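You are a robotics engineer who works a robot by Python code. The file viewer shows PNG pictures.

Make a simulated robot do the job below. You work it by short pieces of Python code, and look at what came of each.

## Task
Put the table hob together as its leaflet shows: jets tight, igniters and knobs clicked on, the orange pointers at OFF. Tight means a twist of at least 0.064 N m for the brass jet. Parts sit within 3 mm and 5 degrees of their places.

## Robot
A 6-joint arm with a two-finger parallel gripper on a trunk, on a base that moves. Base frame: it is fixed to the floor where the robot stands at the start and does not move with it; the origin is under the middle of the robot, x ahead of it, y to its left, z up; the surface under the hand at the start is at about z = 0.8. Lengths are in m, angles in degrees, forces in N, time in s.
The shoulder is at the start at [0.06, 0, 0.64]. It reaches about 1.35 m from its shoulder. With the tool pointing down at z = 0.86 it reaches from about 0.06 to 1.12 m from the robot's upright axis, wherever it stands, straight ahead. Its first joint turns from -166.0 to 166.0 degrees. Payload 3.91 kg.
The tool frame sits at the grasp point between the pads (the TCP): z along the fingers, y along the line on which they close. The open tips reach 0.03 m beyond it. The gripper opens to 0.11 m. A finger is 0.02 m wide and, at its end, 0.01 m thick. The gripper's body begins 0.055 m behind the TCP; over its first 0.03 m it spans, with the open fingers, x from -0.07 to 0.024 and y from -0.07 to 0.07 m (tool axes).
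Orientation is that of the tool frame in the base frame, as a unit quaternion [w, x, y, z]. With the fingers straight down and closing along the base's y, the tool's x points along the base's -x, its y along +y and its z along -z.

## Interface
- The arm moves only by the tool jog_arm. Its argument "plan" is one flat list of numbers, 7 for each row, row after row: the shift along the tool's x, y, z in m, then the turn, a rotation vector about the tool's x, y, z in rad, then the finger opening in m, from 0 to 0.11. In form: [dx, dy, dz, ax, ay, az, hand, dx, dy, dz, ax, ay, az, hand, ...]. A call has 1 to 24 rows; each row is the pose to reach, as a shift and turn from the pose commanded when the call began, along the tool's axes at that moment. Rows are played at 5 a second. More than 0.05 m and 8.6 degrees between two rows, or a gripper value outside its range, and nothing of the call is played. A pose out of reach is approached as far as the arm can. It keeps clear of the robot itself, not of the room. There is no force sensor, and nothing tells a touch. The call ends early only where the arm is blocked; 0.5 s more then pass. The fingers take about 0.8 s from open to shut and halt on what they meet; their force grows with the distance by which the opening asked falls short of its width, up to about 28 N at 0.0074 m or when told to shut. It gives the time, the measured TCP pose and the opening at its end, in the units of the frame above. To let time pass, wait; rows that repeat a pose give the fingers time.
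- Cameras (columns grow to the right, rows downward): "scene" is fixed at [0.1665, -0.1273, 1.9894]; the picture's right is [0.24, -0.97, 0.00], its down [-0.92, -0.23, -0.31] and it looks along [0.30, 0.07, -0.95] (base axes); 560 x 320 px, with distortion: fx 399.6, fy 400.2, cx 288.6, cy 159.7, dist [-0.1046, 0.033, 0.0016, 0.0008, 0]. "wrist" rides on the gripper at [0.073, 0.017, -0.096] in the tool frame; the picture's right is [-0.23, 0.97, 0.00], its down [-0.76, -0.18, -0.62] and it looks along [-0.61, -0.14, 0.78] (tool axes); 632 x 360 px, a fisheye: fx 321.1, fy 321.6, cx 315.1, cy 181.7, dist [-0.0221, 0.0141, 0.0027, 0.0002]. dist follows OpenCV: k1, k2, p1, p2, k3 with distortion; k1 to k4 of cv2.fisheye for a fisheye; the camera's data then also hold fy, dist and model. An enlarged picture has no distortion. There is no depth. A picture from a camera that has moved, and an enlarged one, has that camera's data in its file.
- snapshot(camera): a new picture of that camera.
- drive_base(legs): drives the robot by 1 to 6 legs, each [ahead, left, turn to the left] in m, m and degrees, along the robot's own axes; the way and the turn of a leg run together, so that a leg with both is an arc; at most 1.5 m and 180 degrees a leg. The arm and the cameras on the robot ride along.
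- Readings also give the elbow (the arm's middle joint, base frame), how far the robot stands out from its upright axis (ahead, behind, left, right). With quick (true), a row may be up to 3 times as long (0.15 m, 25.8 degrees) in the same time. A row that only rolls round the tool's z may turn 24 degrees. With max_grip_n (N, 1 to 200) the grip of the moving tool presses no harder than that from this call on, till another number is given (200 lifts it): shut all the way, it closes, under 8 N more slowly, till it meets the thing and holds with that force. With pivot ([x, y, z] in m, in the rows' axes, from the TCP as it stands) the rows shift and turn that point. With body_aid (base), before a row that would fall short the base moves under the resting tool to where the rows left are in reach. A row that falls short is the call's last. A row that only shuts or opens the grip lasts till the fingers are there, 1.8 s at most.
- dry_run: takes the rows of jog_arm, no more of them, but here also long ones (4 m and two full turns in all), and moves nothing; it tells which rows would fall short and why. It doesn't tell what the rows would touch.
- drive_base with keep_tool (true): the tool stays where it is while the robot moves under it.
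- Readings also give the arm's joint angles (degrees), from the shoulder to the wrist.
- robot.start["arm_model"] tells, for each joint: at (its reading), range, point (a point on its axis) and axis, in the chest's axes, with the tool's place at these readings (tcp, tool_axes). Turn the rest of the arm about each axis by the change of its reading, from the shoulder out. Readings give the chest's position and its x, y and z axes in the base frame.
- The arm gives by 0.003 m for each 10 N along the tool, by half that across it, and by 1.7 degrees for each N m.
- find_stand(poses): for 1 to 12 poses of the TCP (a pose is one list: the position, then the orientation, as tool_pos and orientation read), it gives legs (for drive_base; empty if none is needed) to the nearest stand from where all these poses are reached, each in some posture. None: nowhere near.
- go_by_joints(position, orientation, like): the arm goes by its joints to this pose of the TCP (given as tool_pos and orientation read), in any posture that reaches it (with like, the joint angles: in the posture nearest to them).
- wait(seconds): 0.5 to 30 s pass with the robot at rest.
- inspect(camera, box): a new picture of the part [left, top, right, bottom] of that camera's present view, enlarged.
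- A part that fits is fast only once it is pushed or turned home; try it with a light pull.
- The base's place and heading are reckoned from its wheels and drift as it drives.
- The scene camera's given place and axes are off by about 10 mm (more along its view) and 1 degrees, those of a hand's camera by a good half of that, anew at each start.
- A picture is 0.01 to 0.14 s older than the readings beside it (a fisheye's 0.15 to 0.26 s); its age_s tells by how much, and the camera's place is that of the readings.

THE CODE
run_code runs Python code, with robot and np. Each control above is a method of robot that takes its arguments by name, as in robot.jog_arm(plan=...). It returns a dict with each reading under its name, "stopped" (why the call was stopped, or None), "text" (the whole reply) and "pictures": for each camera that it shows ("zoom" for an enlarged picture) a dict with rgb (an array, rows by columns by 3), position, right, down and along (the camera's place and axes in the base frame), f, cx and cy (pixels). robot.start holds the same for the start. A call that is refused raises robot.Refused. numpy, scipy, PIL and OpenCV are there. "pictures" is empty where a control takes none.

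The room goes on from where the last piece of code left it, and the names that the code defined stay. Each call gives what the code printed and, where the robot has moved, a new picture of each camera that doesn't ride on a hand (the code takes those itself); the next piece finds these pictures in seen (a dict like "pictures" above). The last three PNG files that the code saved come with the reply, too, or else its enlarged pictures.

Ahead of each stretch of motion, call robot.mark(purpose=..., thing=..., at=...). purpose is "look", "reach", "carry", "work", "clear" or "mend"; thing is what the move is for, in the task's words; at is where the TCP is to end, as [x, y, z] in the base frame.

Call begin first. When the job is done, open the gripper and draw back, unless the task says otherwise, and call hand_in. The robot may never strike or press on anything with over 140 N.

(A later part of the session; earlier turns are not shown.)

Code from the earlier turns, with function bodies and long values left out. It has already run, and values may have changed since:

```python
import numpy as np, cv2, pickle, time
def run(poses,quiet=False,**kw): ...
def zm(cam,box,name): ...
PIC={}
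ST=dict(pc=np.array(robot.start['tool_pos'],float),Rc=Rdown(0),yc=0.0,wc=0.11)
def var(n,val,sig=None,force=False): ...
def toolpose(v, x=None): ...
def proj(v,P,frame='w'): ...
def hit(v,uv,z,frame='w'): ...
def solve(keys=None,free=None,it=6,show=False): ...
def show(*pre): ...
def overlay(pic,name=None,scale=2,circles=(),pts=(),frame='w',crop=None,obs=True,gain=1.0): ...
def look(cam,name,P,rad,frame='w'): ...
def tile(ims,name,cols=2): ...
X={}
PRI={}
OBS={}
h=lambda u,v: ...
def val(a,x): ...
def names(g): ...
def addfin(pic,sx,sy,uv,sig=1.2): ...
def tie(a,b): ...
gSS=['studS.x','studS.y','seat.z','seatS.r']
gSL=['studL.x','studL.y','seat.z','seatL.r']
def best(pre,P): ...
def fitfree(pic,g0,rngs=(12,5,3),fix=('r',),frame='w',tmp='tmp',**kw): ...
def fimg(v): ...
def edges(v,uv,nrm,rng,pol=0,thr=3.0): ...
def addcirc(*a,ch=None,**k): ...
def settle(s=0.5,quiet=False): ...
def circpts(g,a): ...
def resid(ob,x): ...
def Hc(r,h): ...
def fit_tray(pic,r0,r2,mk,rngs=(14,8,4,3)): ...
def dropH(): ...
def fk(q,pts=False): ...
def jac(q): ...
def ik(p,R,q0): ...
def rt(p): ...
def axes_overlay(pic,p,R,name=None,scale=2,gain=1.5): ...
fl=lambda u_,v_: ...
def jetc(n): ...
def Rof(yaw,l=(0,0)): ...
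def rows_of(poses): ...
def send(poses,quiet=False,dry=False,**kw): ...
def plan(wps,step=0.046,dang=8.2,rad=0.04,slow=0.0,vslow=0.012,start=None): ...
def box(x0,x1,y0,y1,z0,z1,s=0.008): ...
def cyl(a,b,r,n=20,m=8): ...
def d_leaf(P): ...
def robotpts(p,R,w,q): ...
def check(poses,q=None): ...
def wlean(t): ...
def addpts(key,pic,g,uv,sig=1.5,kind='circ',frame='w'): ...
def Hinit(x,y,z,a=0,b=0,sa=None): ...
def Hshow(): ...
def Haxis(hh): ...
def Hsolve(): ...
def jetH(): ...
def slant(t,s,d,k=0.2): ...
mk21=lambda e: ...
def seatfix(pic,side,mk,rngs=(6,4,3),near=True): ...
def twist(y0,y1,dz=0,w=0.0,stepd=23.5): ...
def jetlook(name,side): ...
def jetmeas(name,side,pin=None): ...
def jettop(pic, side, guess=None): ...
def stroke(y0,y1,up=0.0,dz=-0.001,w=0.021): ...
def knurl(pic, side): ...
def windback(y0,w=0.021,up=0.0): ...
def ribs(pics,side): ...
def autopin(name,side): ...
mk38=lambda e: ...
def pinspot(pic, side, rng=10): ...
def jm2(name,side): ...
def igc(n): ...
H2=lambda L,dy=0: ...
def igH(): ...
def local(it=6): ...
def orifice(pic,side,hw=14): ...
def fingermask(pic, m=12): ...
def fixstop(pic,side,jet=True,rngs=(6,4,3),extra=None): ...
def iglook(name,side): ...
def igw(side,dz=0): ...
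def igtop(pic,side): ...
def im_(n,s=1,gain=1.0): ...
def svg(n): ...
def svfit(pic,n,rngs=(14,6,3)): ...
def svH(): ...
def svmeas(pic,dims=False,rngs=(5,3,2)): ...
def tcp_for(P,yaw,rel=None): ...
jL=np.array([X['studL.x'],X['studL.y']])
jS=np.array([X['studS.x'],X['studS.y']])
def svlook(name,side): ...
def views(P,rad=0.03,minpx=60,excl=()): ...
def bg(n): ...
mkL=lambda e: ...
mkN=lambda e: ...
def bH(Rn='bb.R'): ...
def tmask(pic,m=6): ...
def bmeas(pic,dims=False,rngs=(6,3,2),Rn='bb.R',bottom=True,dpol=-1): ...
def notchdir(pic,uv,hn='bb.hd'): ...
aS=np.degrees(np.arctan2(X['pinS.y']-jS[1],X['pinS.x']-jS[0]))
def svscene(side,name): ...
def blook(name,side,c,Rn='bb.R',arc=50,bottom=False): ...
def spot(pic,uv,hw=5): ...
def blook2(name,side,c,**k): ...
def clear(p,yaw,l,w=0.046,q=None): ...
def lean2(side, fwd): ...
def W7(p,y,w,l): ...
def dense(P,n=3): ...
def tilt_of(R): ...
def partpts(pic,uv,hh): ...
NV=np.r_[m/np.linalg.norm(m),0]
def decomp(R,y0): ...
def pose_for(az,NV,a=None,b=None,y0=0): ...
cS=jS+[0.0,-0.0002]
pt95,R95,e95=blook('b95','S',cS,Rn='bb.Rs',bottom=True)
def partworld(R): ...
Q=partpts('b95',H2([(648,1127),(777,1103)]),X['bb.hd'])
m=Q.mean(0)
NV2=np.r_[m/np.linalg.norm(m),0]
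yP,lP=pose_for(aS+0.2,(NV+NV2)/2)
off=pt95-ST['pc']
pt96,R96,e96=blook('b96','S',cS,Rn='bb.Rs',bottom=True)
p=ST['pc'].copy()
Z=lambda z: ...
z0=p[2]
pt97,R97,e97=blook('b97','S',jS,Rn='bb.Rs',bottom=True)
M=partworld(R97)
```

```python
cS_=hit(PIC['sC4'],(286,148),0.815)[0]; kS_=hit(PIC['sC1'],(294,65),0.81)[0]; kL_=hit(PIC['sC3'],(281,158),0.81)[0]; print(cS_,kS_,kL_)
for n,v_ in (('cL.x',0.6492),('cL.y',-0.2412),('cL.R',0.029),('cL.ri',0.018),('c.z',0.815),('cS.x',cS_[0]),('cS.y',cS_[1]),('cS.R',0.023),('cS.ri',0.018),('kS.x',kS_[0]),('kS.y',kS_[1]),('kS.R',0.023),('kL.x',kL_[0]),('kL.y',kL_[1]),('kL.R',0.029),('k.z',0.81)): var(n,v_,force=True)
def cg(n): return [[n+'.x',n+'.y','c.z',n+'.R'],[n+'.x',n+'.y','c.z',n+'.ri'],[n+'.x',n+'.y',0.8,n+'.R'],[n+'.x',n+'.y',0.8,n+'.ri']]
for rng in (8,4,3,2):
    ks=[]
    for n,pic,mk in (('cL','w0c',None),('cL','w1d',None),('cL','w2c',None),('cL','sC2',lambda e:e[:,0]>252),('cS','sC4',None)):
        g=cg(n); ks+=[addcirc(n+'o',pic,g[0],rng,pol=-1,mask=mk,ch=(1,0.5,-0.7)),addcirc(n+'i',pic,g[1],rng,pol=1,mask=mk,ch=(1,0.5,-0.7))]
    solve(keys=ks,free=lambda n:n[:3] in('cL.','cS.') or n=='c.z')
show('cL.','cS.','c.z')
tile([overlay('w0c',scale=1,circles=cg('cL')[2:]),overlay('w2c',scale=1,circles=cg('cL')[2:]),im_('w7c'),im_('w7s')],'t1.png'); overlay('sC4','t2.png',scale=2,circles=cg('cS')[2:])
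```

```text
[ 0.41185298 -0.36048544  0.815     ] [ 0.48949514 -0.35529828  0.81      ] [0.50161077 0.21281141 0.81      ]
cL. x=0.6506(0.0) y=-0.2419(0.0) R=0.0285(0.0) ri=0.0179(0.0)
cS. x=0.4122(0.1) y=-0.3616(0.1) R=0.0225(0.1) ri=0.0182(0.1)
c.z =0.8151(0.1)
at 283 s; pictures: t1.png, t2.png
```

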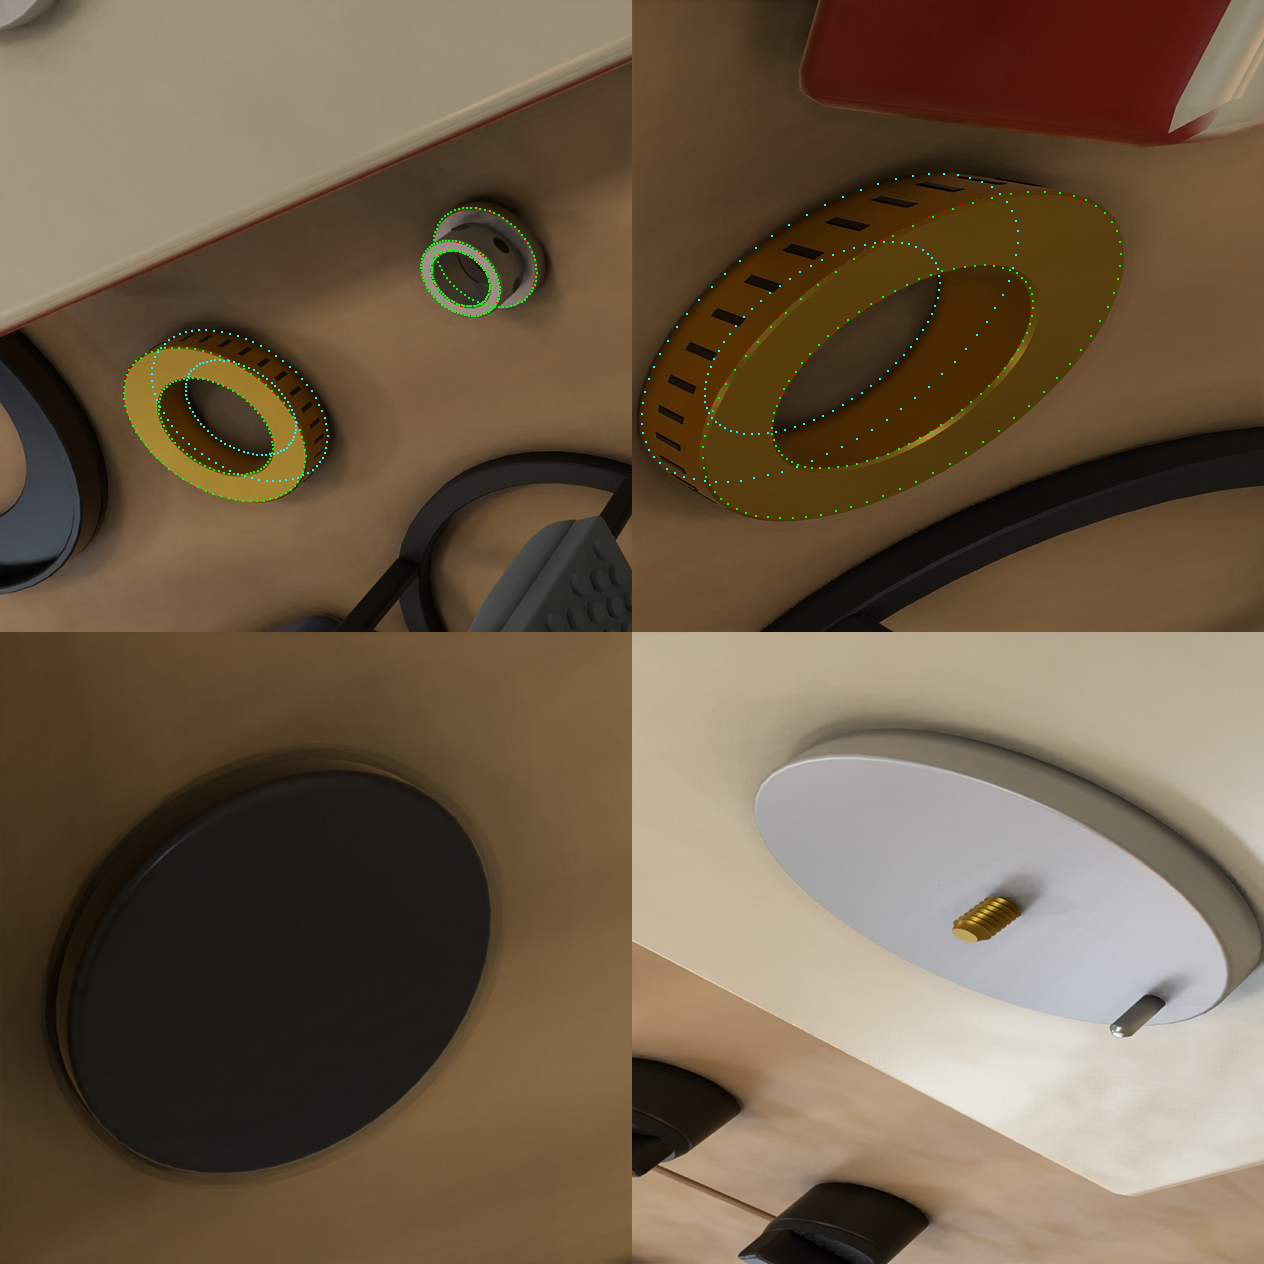

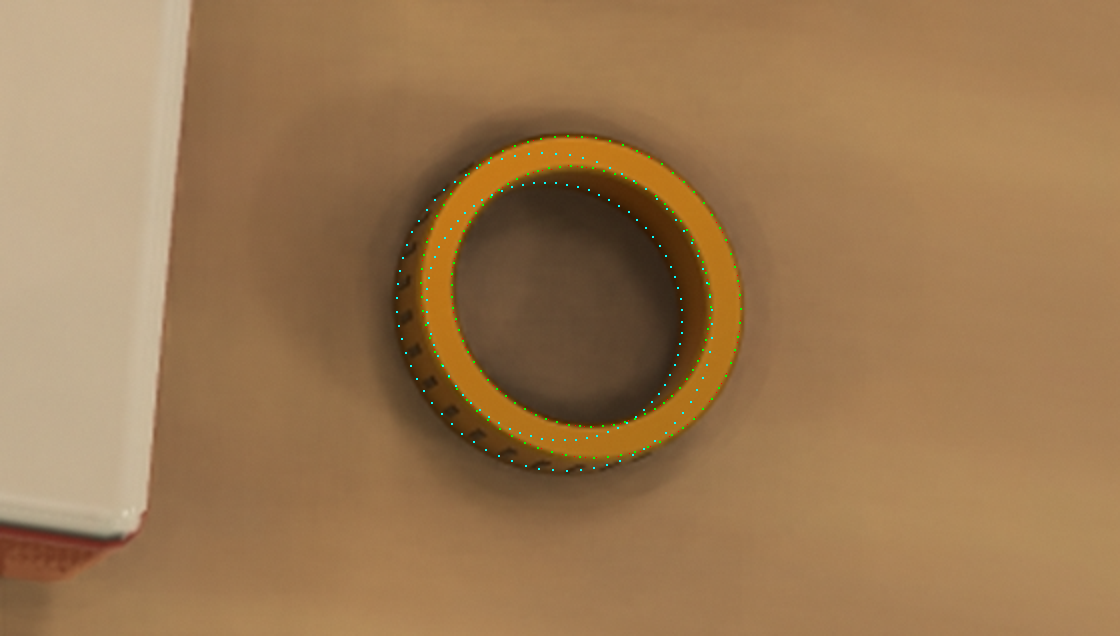

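```python
p=ST['pc'].copy(); cr=np.array([X['cS.x'],X['cS.y']]); yC=5.6
robot.mark(purpose='clear',thing='small burner base',at=[float(p[0]),float(p[1]),0.95])
send([(p,yP,0.046,lP)])
robot.mark(purpose='reach',thing='small brass crown',at=[float(cr[0]),float(cr[1]),0.834])
wp=[W7([p[0]-0.004,p[1],0.96],yP,0.05,lP),W7([cr[0]+0.005,cr[1]+0.008,0.945],yC,0.06,(0,0)),W7([cr[0]+0.001,cr[1]-0.0008,0.868],yC,0.06,(0,0)),W7([cr[0]+0.001,cr[1]-0.001,0.831],yC,0.06,(0,0))]
P=plan(wp,rad=[0.02,0.045,0.01],slow=0.02); print([(q[0].round(3).tolist(),round(q[3][1])) for q in P]); run(P); settle()
look('wrist','c98',[cr[0],cr[1],0.808],0.036)
overlay('c98','t1.png',scale=2,circles=cg('cS'))
```

```text
t 283.3 p [ 0.4947 -0.1752  0.9201] yaw 5.5 w 0.0466 err mm [-0.2  1.1  4.8] deg [ 0.18  0.04 -0.06] j [24.6, -15.8, 0.0, 121.6, 6.9, 61.8, -32.8] 
[([0.493, -0.176, 0.934], -14), ([0.482, -0.197, 0.958], -12), ([0.465, -0.238, 0.955], -9), ([0.449, -0.278, 0.951], -6), ([0.432, -0.319, 0.948], -3), ([0.418, -0.352, 0.926], 0), ([0.414, -0.361, 0.883], 0), ([0.413, -0.362, 0.854], 0), ([0.413, -0.363, 0.842], 0), ([0.413, -0.363, 0.831], 0)]
t 285.9 p [ 0.4134 -0.3618  0.8342] yaw 5.5 w 0.0595 err mm [0.2 0.8 3.2] deg [ 0.33  0.25 -0.1 ] j [45.7, -5.4, 0.0, 120.9, 0.1, 64.7, -51.2] 
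t 286.4 p [ 0.4132 -0.3617  0.8341] yaw 5.5 w 0.0595 err mm [-0.   0.9  3.1] deg [ 0.33  0.25 -0.1 ] j [45.7, -5.4, 0.0, 120.9, 0.1, 64.7, -51.2]
at 286 s; pictures: scene, t1.png
```

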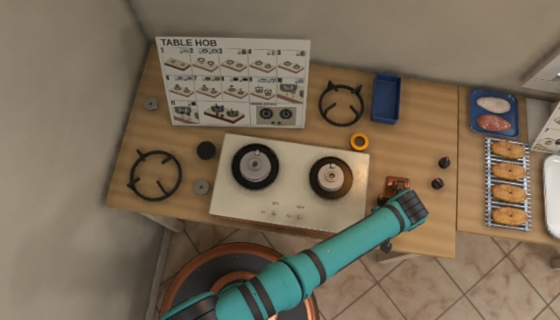

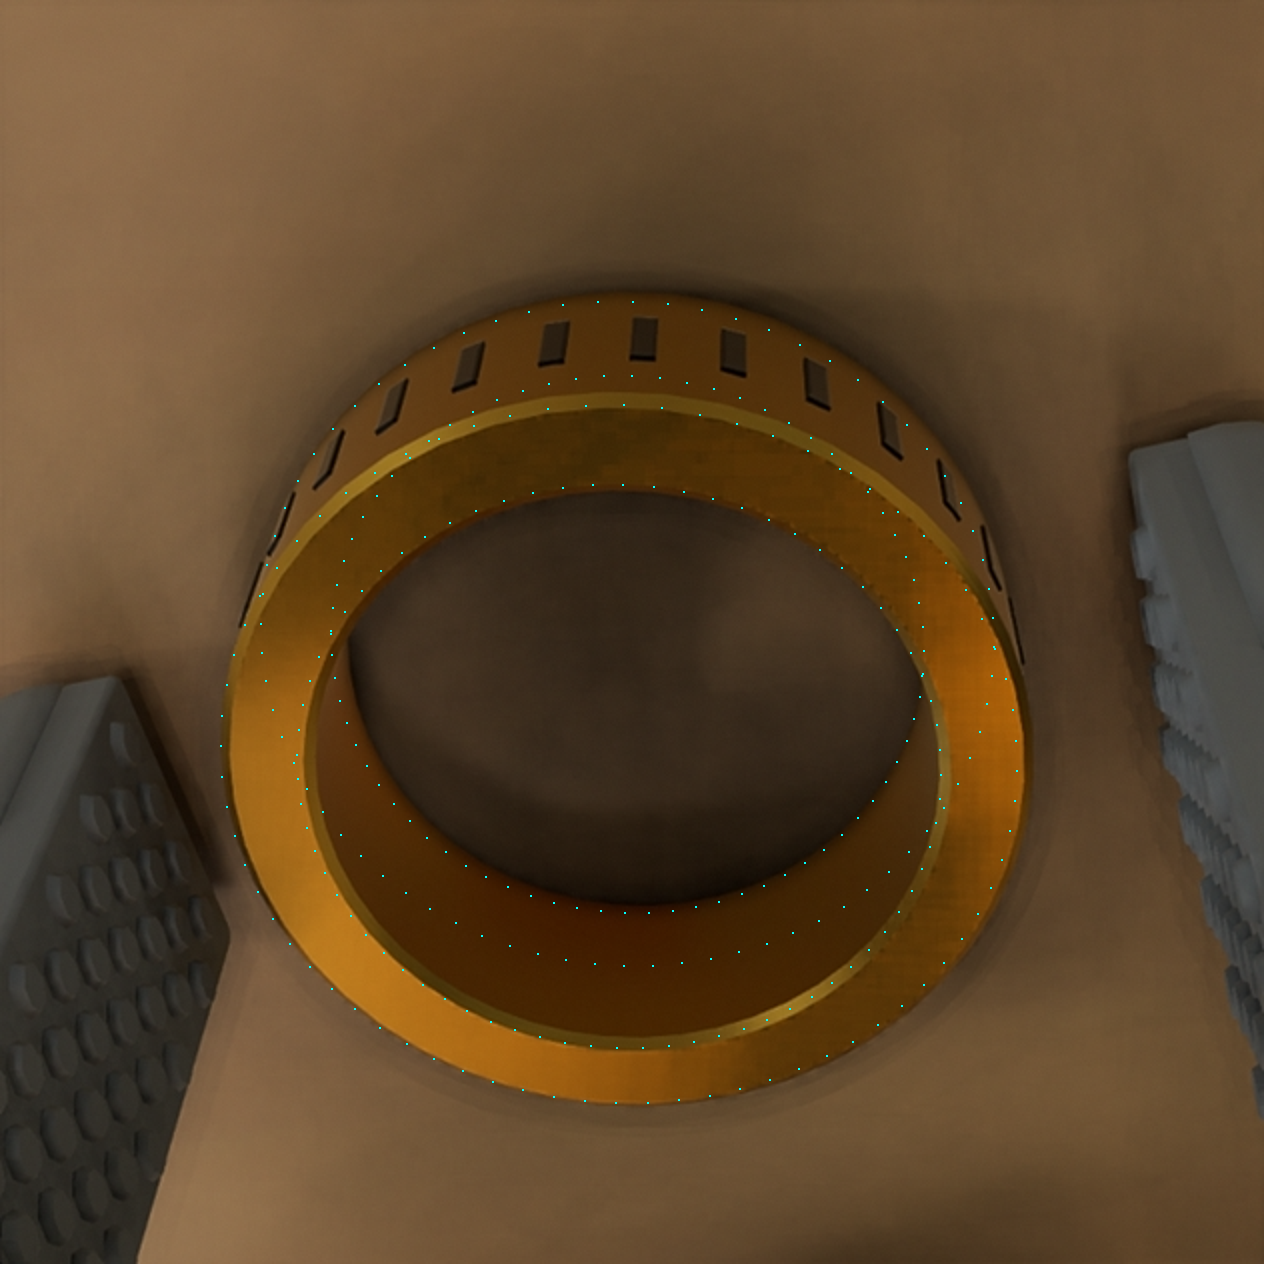

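```python
pc_=ST['pc'].copy()
send([(pc_,yC,0)],max_grip_n=14); settle()
look('wrist','c99',[0,0,0.026],0.036,frame='t')
for n,v_,s_ in (('cc.H',-0.015,0.0005),('cc.H2',-0.0144,0.0005),('cc.ri',0.0176,0.0005),('cc.ri2',0.0182,0.0005),('cc.Rs',0.023,0.0002),('cc.Rs2',0.0224,0.0004),('cc.Rl',0.029,0.0002),('cc.Rl2',0.0284,0.0004)): var(n,v_,s_,force=True)
BR=(1,0.5,-0.7)
def cmeas(pic,s,dims=False,rngs=(6,3,2)):
    mk=tmask(pic); Rn='cc.R'+s
    for rng in rngs:
        addcirc('H1',pic,Hc(Rn+'2','cc.H'),rng,pol=-1,arc=('far',50),frame='t',mask=mk,ch=BR)
        addcirc('H2',pic,Hc(Rn,-0.0005),rng,pol=-1,arc=('near',50),frame='t',mask=mk,ch=BR,sig=1.0)
        addcirc('H3',pic,Hc('cc.ri2','cc.H'),rng,pol=1,arc=('near',45),frame='t',mask=mk,ch=BR)
        addcirc('H4',pic,Hc('cc.ri','cc.H2'),min(rng,3),pol=1,arc=('far',75),frame='t',mask=mk,ch=(0.5,1,0))
        addcirc('H5',pic,Hc(Rn,'cc.H2'),min(rng,3),pol=-1,arc=('near',55),frame='t',mask=mk,ch=(0,1,0))
        addcirc('H6',pic,Hc('cc.ri',-0.0005),rng,pol=1,arc=('far',60),frame='t',mask=mk,ch=(1,0,-1),sig=1.5)
        solve(keys=[k for k in OBS if k.startswith('H')],free=lambda n:n.startswith('H.') or (dims and n.startswith('cc.')),it=8)
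    Hshow()
pt,R=toolpose(PIC['c99']); rel=(np.r_[cr,0.8]-pt)@R; print(pt,rel)
dropH(); a_=tilt_of(R); Hinit(rel[0],0,rel[2],a_[0],a_[1],sa=0.3); PRI['H.z']=(rel[2],0.0007)
cmeas('c99','s',dims=True,rngs=(6,4,3,2)); show('cc.')
overlay('c99','t1.png',scale=2)
def bscene(side,name):
    j=jL if side=='L' else jS; g=gSL if side=='L' else gSS; Rb=0.0419 if side=='L' else 0.0359
    look('scene',name,[j[0],j[1],0.885],0.05)
    for n,v_ in (('q.x',j[0]),('q.y',j[1]),('q.sx',j[0]),('q.sy',j[1])): var(n,v_,force=True)
    for rng in (5,3,2):
        ks=[addcirc('tmpa',name,['q.sx','q.sy',0.8856,Rb],rng,pol=-1,n=140,arc=('far',110)),addcirc('tmpc',name,['q.sx','q.sy',0.8856,Rb],rng,pol=-1,arc=('near',60))]
        solve(keys=ks,free=lambda n:n.startswith('q.s'))
    o=hit(PIC[name],spot(name,proj(PIC[name],[j[0],j[1],X['jetz']])[0],6),X['jetz'])[0][:2]
    d=np.array([X['q.sx'],X['q.sy']])-o; print(side,'orifice off',((o-j)*1e3).round(2),'base - orifice',(d*1e3).round(2)); return d
dS=bscene('S','sBS'); a=overlay('sBS'); dL=bscene('L','sBL'); b=overlay('sBL'); tile([a,b],'t2.png',cols=1)
```

```text
t 287.3 p [ 0.4132 -0.3616  0.834 ] yaw 5.5 w 0.0446 err mm [-0.  1.  3.] deg [ 0.21  0.35 -0.1 ] j [45.6, -5.4, 0.0, 120.9, -0.1, 64.7, -51.1] 
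t 287.8 p [ 0.4132 -0.3617  0.8341] yaw 5.5 w 0.0446 err mm [-0.   0.9  3.1] deg [ 0.21  0.35 -0.1 ] j [45.7, -5.4, 0.0, 120.9, 0.0, 64.7, -51.2] 
[ 0.41395939 -0.36080936  0.83349896] [ 0.00171285 -0.00081869  0.03349995]
H [ 2.31  0.07 33.57] +- [0.29 0.1  0.57] tilt [ 0.3 -0.3] +- [0.1 0.2]
cc. H=-0.0153(0.3) H2=-0.0150(0.1) ri=0.0176(0.1) ri2=0.0177(0.1) Rs=0.0229(0.1) Rs2=0.0225(0.2) Rl=0.0290(0.0) Rl2=0.0284(0.0)
S orifice off [0.55 0.18] base - orifice [-0.05  1.04]
L orifice off [-0.18  0.12] base - orifice [-0.1   0.22]
at 288 s; pictures: scene, t1.png, t2.png
```

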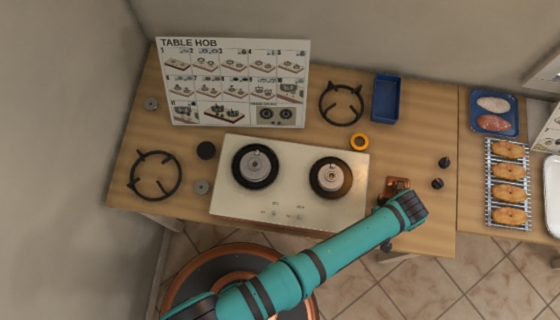

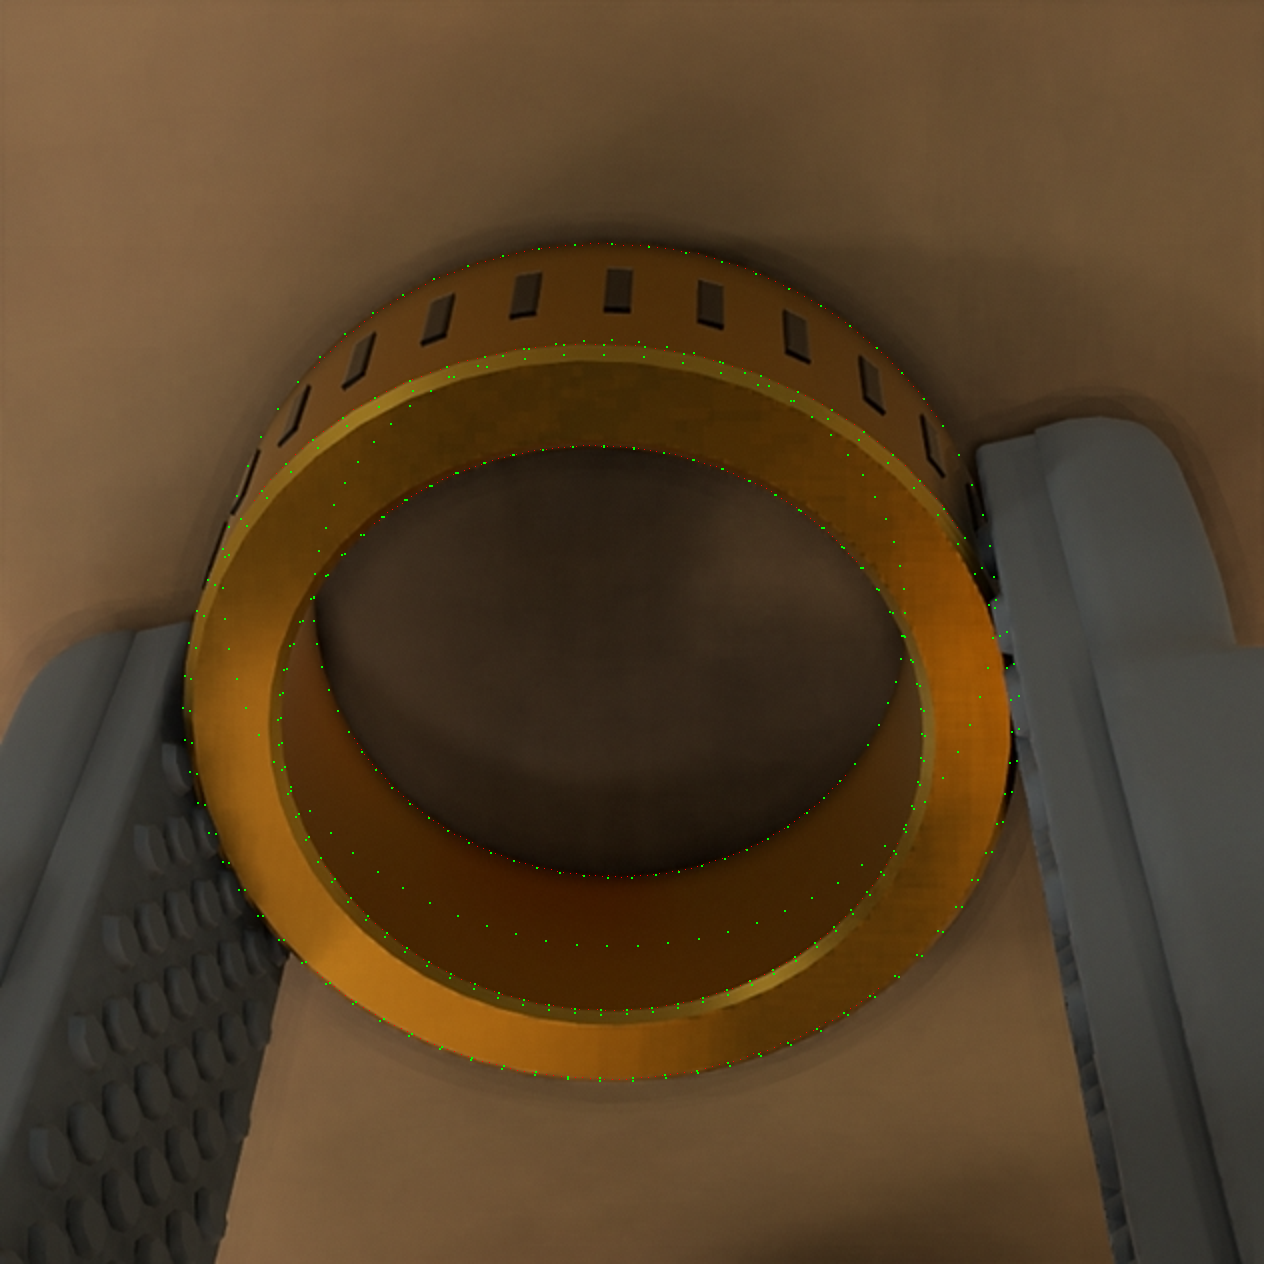

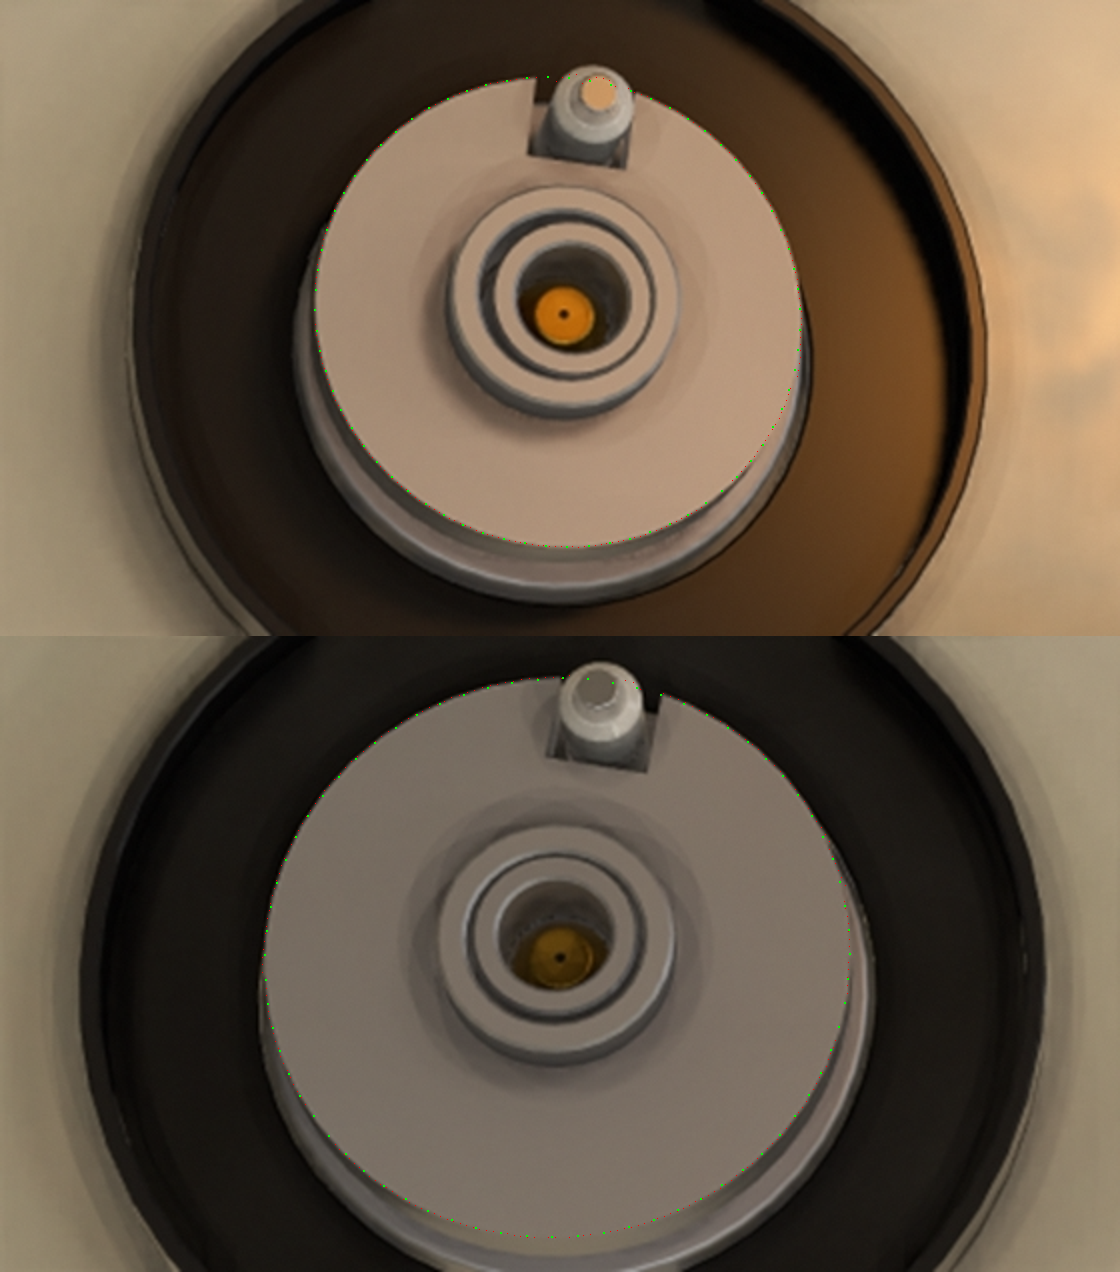

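```python
BC={'S':jS+[-0.0001,0.0009],'L':jL+[-0.0001,0.0001]}; BRAD={'S':0.0359,'L':0.0419}; ZD=0.8856
REL=Haxis(0); PRI.pop('H.z',None)
t=tcp_for([BC['S'][0],BC['S'][1],0.898],yC)-[-0.0007,0.0004,0.0025]
robot.mark(purpose='carry',thing='small brass crown',at=[float(t[0]),float(t[1]),0.919])
wp=[(pc_[0],pc_[1],0.948,yC,0),(t[0]-0.001,t[1]-0.003,0.953,yC,0),(t[0],t[1],t[2],yC,0)]
P=plan(wp,rad=[0.035,0.016],slow=0.01); print([(q[0].round(3).tolist()) for q in P]); run(P); settle()
def hidden(pic,circs,frame='t',m=3):
    v=PIC[pic]; M=np.zeros(v['rgb'].shape[:2],np.uint8); P=np.concatenate([proj(v,circpts([val(a,X) for a in g],np.linspace(0,6.28,60)),frame) for g in circs]); cv2.fillConvexPoly(M,cv2.convexHull(P.astype(np.float32)).astype(np.int32),1); M=cv2.dilate(M,np.ones((m,m),np.uint8))
    return lambda e:M[np.clip(e[:,1].astype(int),0,M.shape[0]-1),np.clip(e[:,0].astype(int),0,M.shape[1]-1)]==0
def basefix(name,side,hid,rngs=(7,4,3)):
    c=BC[side]; m0=tmask(name); mk=lambda e:m0(e)&hid(e)
    for rng in rngs:
        if addcirc('disc'+side,name,[c[0],c[1],ZD,BRAD[side]],rng,pol=-1,arc=('near',125),mask=mk,n=160,neff=12): local()
    return toolpose(PIC[name])
def clook(name,side):
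    s=side.lower(); c=BC[side]; look('wrist',name,[c[0]-0.002,c[1],0.893],BRAD[side]+0.010)
    for k in [k for k in OBS if k.startswith('H')]: OBS.pop(k)
    for n in 'ab': PRI['H.'+n]=(X['H.'+n],np.radians(0.5))
    mk=tmask(name); Rn='cc.R'+s
    for rng in (4,2):
        addcirc('H1',name,Hc(Rn+'2','cc.H'),rng,pol=-1,arc=('far',50),frame='t',mask=mk,ch=(1,0,-1))
        addcirc('H2',name,Hc(Rn,-0.0005),rng,pol=-1,arc=('near',50),frame='t',mask=mk,ch=(1,0,-1))
        addcirc('H3',name,Hc('cc.ri2','cc.H'),rng,pol=1,arc=('near',45),frame='t',mask=mk,ch=(1,0,-1))
        addcirc('H6',name,Hc('cc.ri',-0.0005),rng,pol=1,arc=('far',50),frame='t',mask=mk,ch=(1,0,-1),sig=1.0)
        solve(keys=[k for k in OBS if k.startswith('H')],free=lambda n:n.startswith('H.'),it=8)
    Hshow()
    pt,R=basefix(name,side,hidden(name,[Hc(X[Rn]+0.001,0),Hc(X[Rn]+0.001,-0.015)]))
    e=pt+R@Haxis(0)-np.r_[c,ZD]; print(name,'tcp',pt.round(4),'true-cmd',((pt-ST['pc'])*1e3).round(1),'part - place',(e*1e3).round(2))
    overlay(name,name+'.png',scale=2,circles=[[c[0],c[1],0.894,0.0164],[c[0],c[1],0.894,0.0132]]); return pt,R,e
pt100,R100,e100=clook('c100','S')
```

```text
[[0.413, -0.363, 0.851], [0.413, -0.363, 0.893], [0.416, -0.357, 0.937], [0.433, -0.319, 0.949], [0.452, -0.278, 0.95], [0.471, -0.238, 0.951], [0.49, -0.197, 0.953], [0.499, -0.177, 0.94], [0.5, -0.176, 0.929]]
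t 290.3 p [ 0.4979 -0.176   0.9343] yaw 5.5 w 0.0446 err mm [-1.8 -0.4  5.2] deg [ 0.11  0.01 -0.1 ] j [22.0, -11.4, 0.0, 115.6, 0.1, 75.6, -27.5] 
t 290.8 p [ 0.4976 -0.1757  0.9341] yaw 5.5 w 0.0446 err mm [-2.1 -0.1  5. ] deg [ 0.11  0.01 -0.1 ] j [22.0, -11.4, 0.0, 115.7, 0.1, 75.6, -27.5] 
H [2.490e+00 2.000e-02 3.328e+01] +- [0.09 0.06 0.15] tilt [ 0.4 -0.8] +- [0.2 0.1]
c100 tcp [ 0.4986 -0.1763  0.9334] true-cmd [-1.  -0.6  4.3] part - place [-0.5  -1.04 14.51]
at 291 s; pictures: scene, c100.png
```

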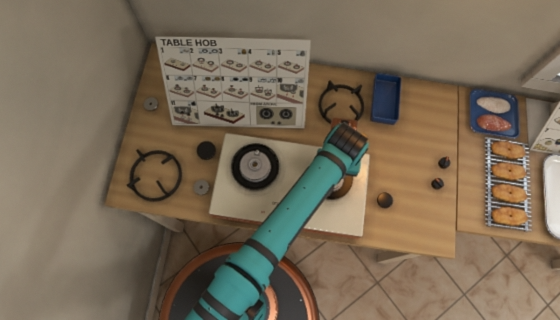

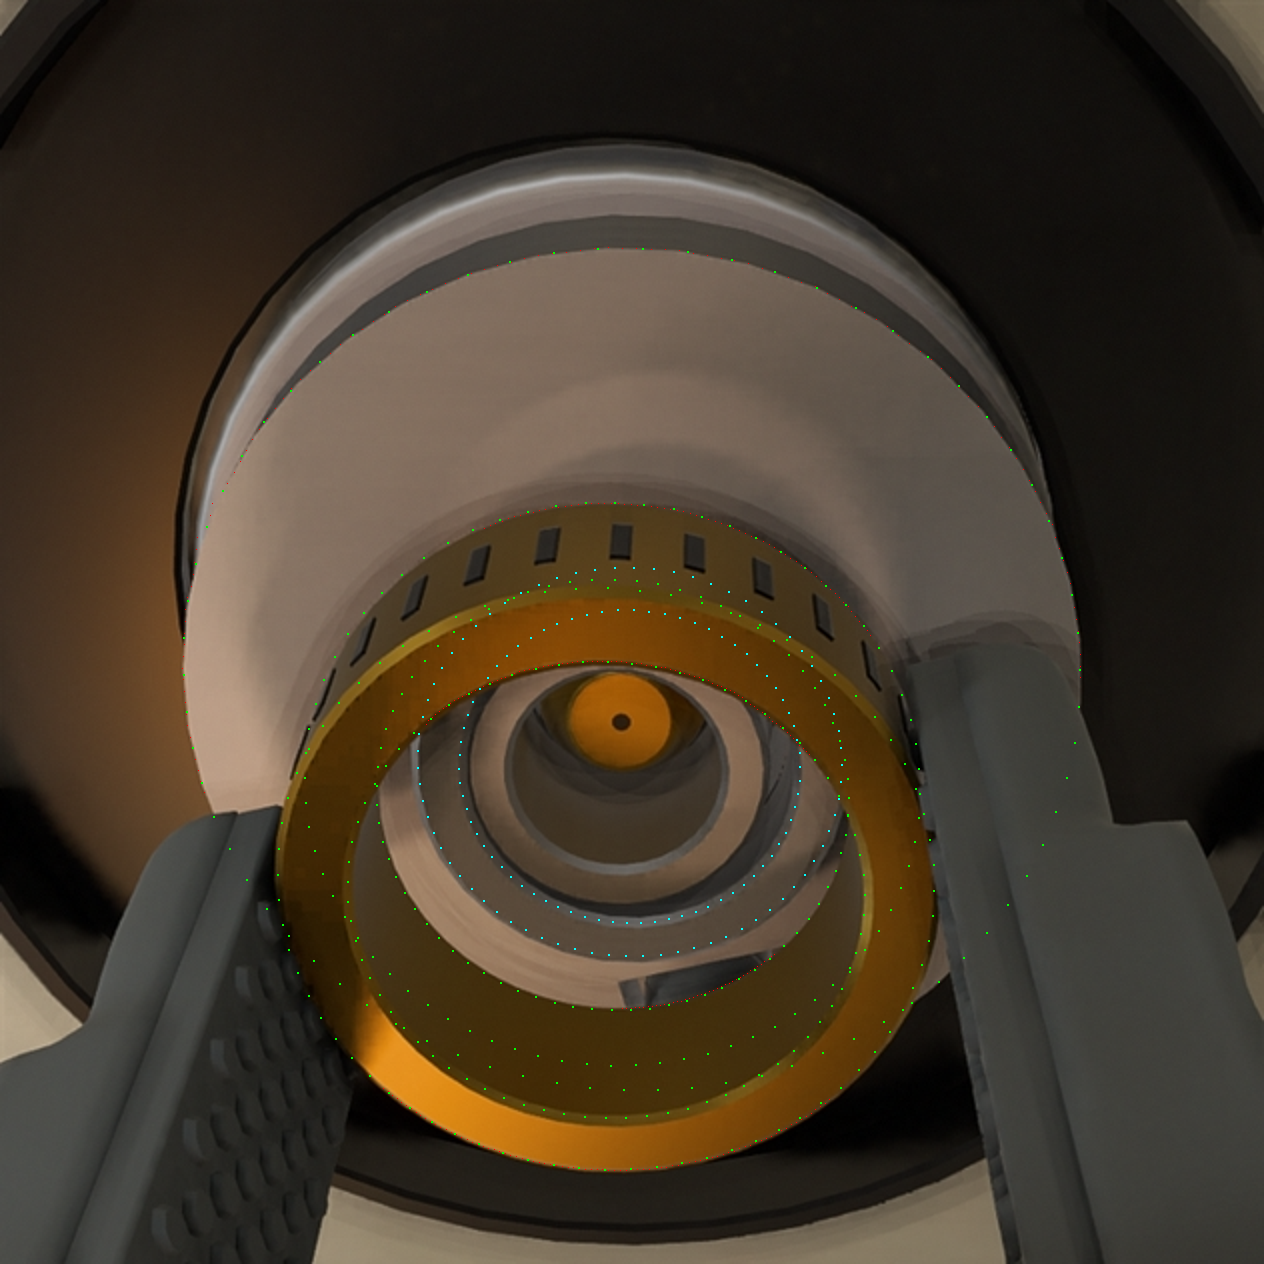

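```python
p=ST['pc']+[0.0002,0.0005,-0.003]
send([(p,yC,0)]); settle()
pt101,R101,e101=clook('c101','S')
if np.linalg.norm(e101[:2])<0.0007:
    Z=lambda z:np.r_[p[:2],z]; z0=p[2]; d=e101[2]+0.0008
    send([(Z(z0-0.003),yC,0),(Z(z0-0.007),yC,0),(Z(z0-d),yC,0)]); settle()
    pt102,R102,e102=clook('c102','S')
```

```text
t 291.4 p [ 0.4977 -0.1746  0.9299] yaw 5.5 w 0.0446 err mm [-2.2  0.5  3.8] deg [ 0.11  0.01 -0.1 ] j [21.8, -11.3, 0.0, 116.1, 0.1, 75.2, -27.3] 
t 291.9 p [ 0.4977 -0.1745  0.9299] yaw 5.5 w 0.0446 err mm [-2.2  0.6  3.8] deg [ 0.11  0.01 -0.1 ] j [21.8, -11.3, 0.0, 116.1, 0.1, 75.2, -27.3] 
H [ 2.39  0.12 33.24] +- [0.09 0.06 0.14] tilt [ 0.4 -1. ] +- [0.2 0.1]
c101 tcp [ 0.4989 -0.1747  0.9289] true-cmd [-0.9  0.5  2.9] part - place [-0.09  0.64 10.1 ]
t 292.9 p [ 0.4978 -0.1768  0.9204] yaw 5.5 w 0.0446 err mm [-2.1 -1.7  5.2] deg [ 0.11  0.01 -0.1 ] j [21.9, -11.1, 0.0, 116.9, 0.1, 74.2, -27.4] 
t 293.4 p [ 0.4982 -0.1765  0.9204] yaw 5.5 w 0.0446 err mm [-1.7 -1.4  5.2] deg [ 0.11  0.12 -0.1 ] j [21.8, -11.0, 0.0, 116.8, 0.0, 74.2, -27.3] 
H [ 2.04  0.05 33.83] +- [0.11 0.06 0.17] tilt [ 0.4 -1.4] +- [0.2 0.2]
c102 tcp [ 0.4992 -0.1756  0.9196] true-cmd [-0.7 -0.4  4.5] part - place [ 0.51 -0.25  0.21]
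at 293 s; pictures: scene, c101.png, c102.png
```

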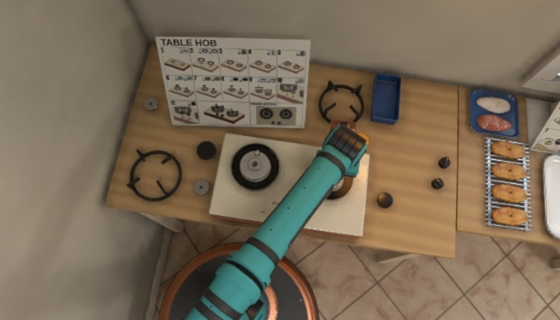

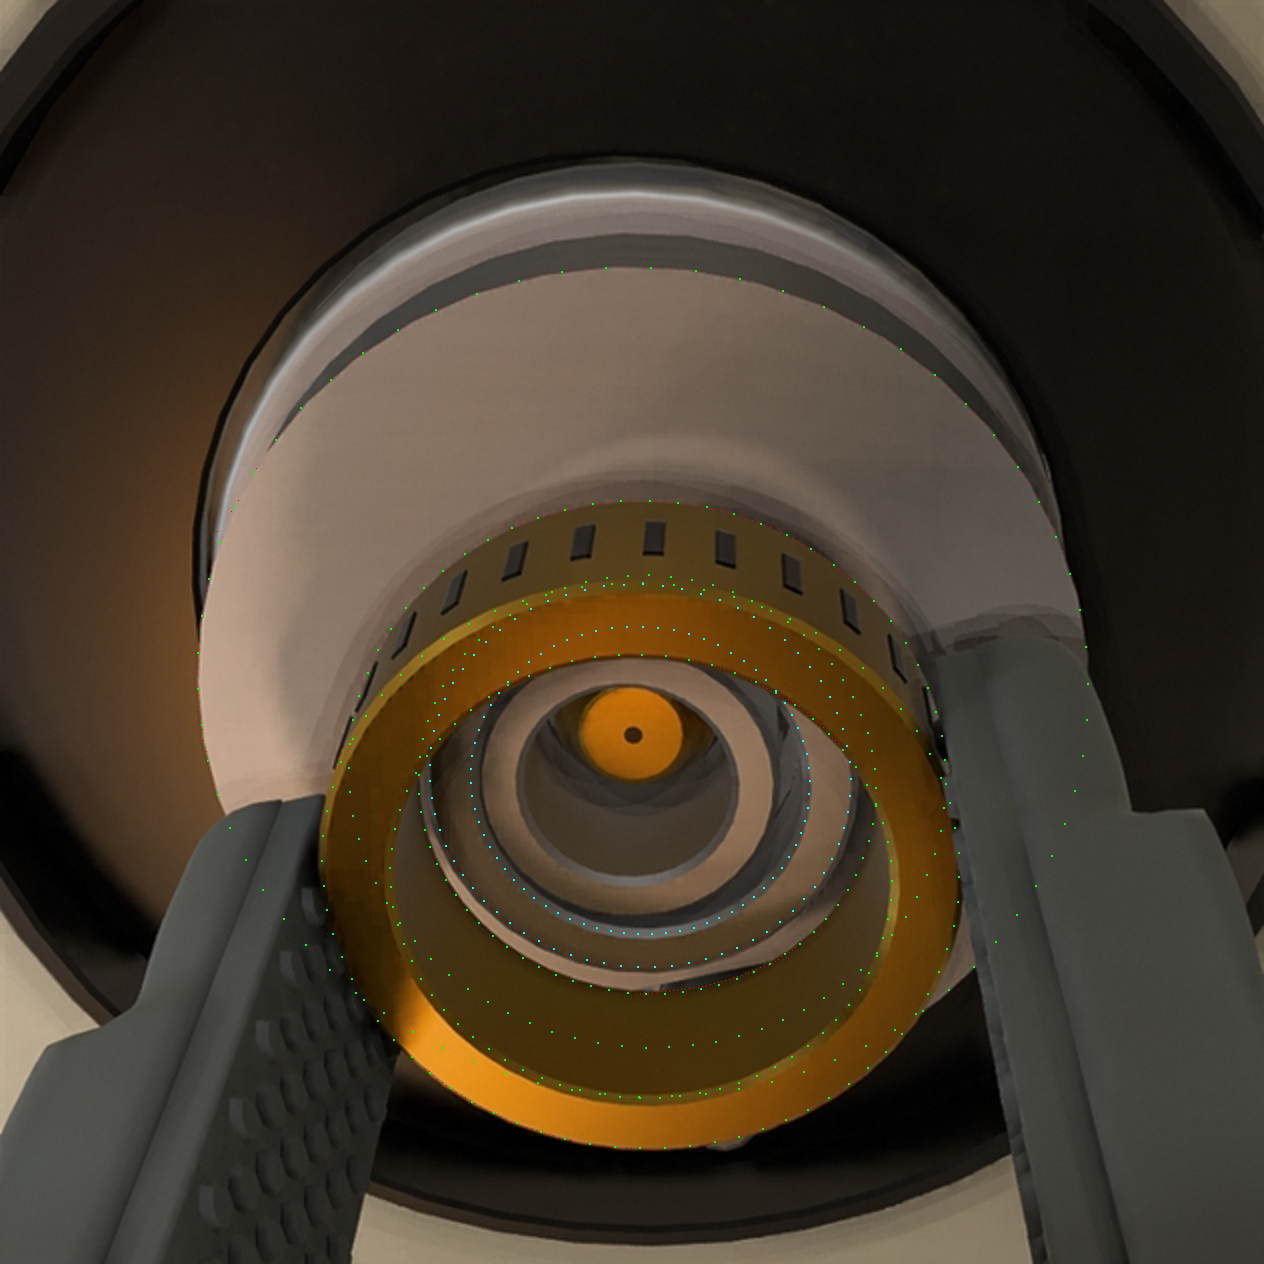

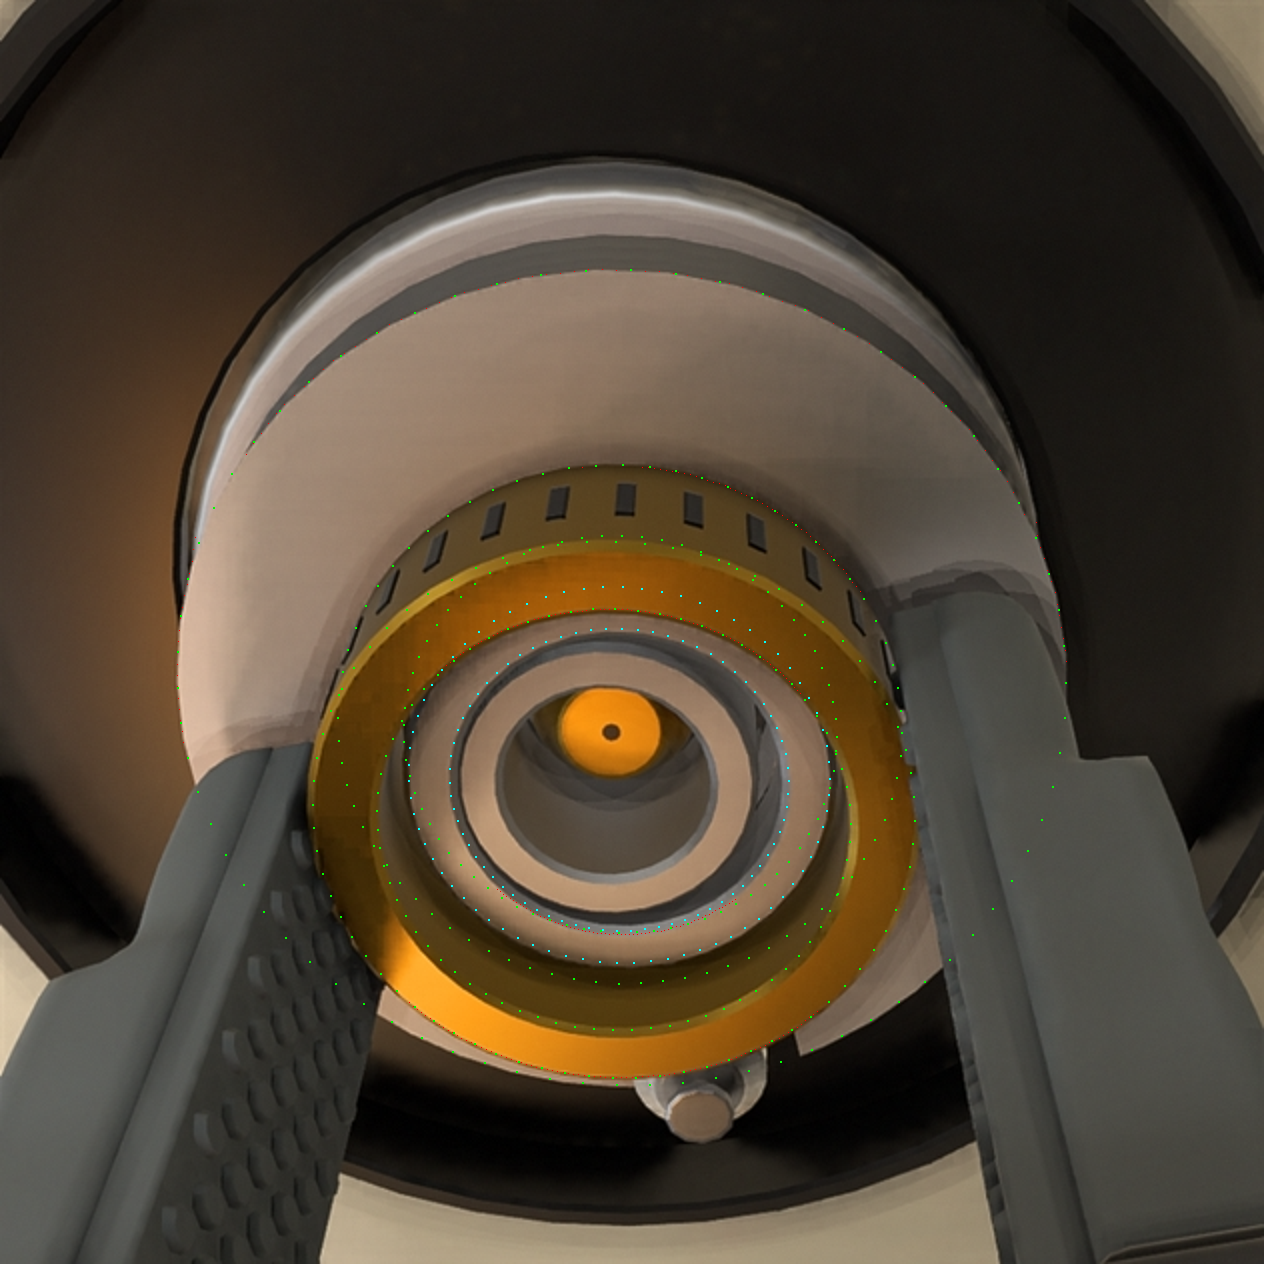

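```python
zm('scene',[312,74,372,134],'sP1'); zm('scene',[120,142,190,210],'sP2')
im_('sP1',2,1.5).save('t1.png'); im_('sP2',2,1.8).save('t2.png'); overlay('w1d','t3.png',scale=2,obs=False,gain=1.6)
print(views([0.77,-0.156,0.83],minpx=25)); print(views([0.37,0.345,0.83],minpx=25))
```

```text
[('w0a', 35, [618.0, 619.0]), ('w0d', 52, [15.0, 597.0]), ('w1d', 58, [251.0, 374.0]), ('full120', 25, [436.0, 288.0]), ('full181', 38, [342.0, 321.0]), ('full183', 39, [341.0, 321.0])]
[('full130', 25, [574.0, 154.0])]
at 293 s; pictures: t1.png, t2.png, t3.png
```

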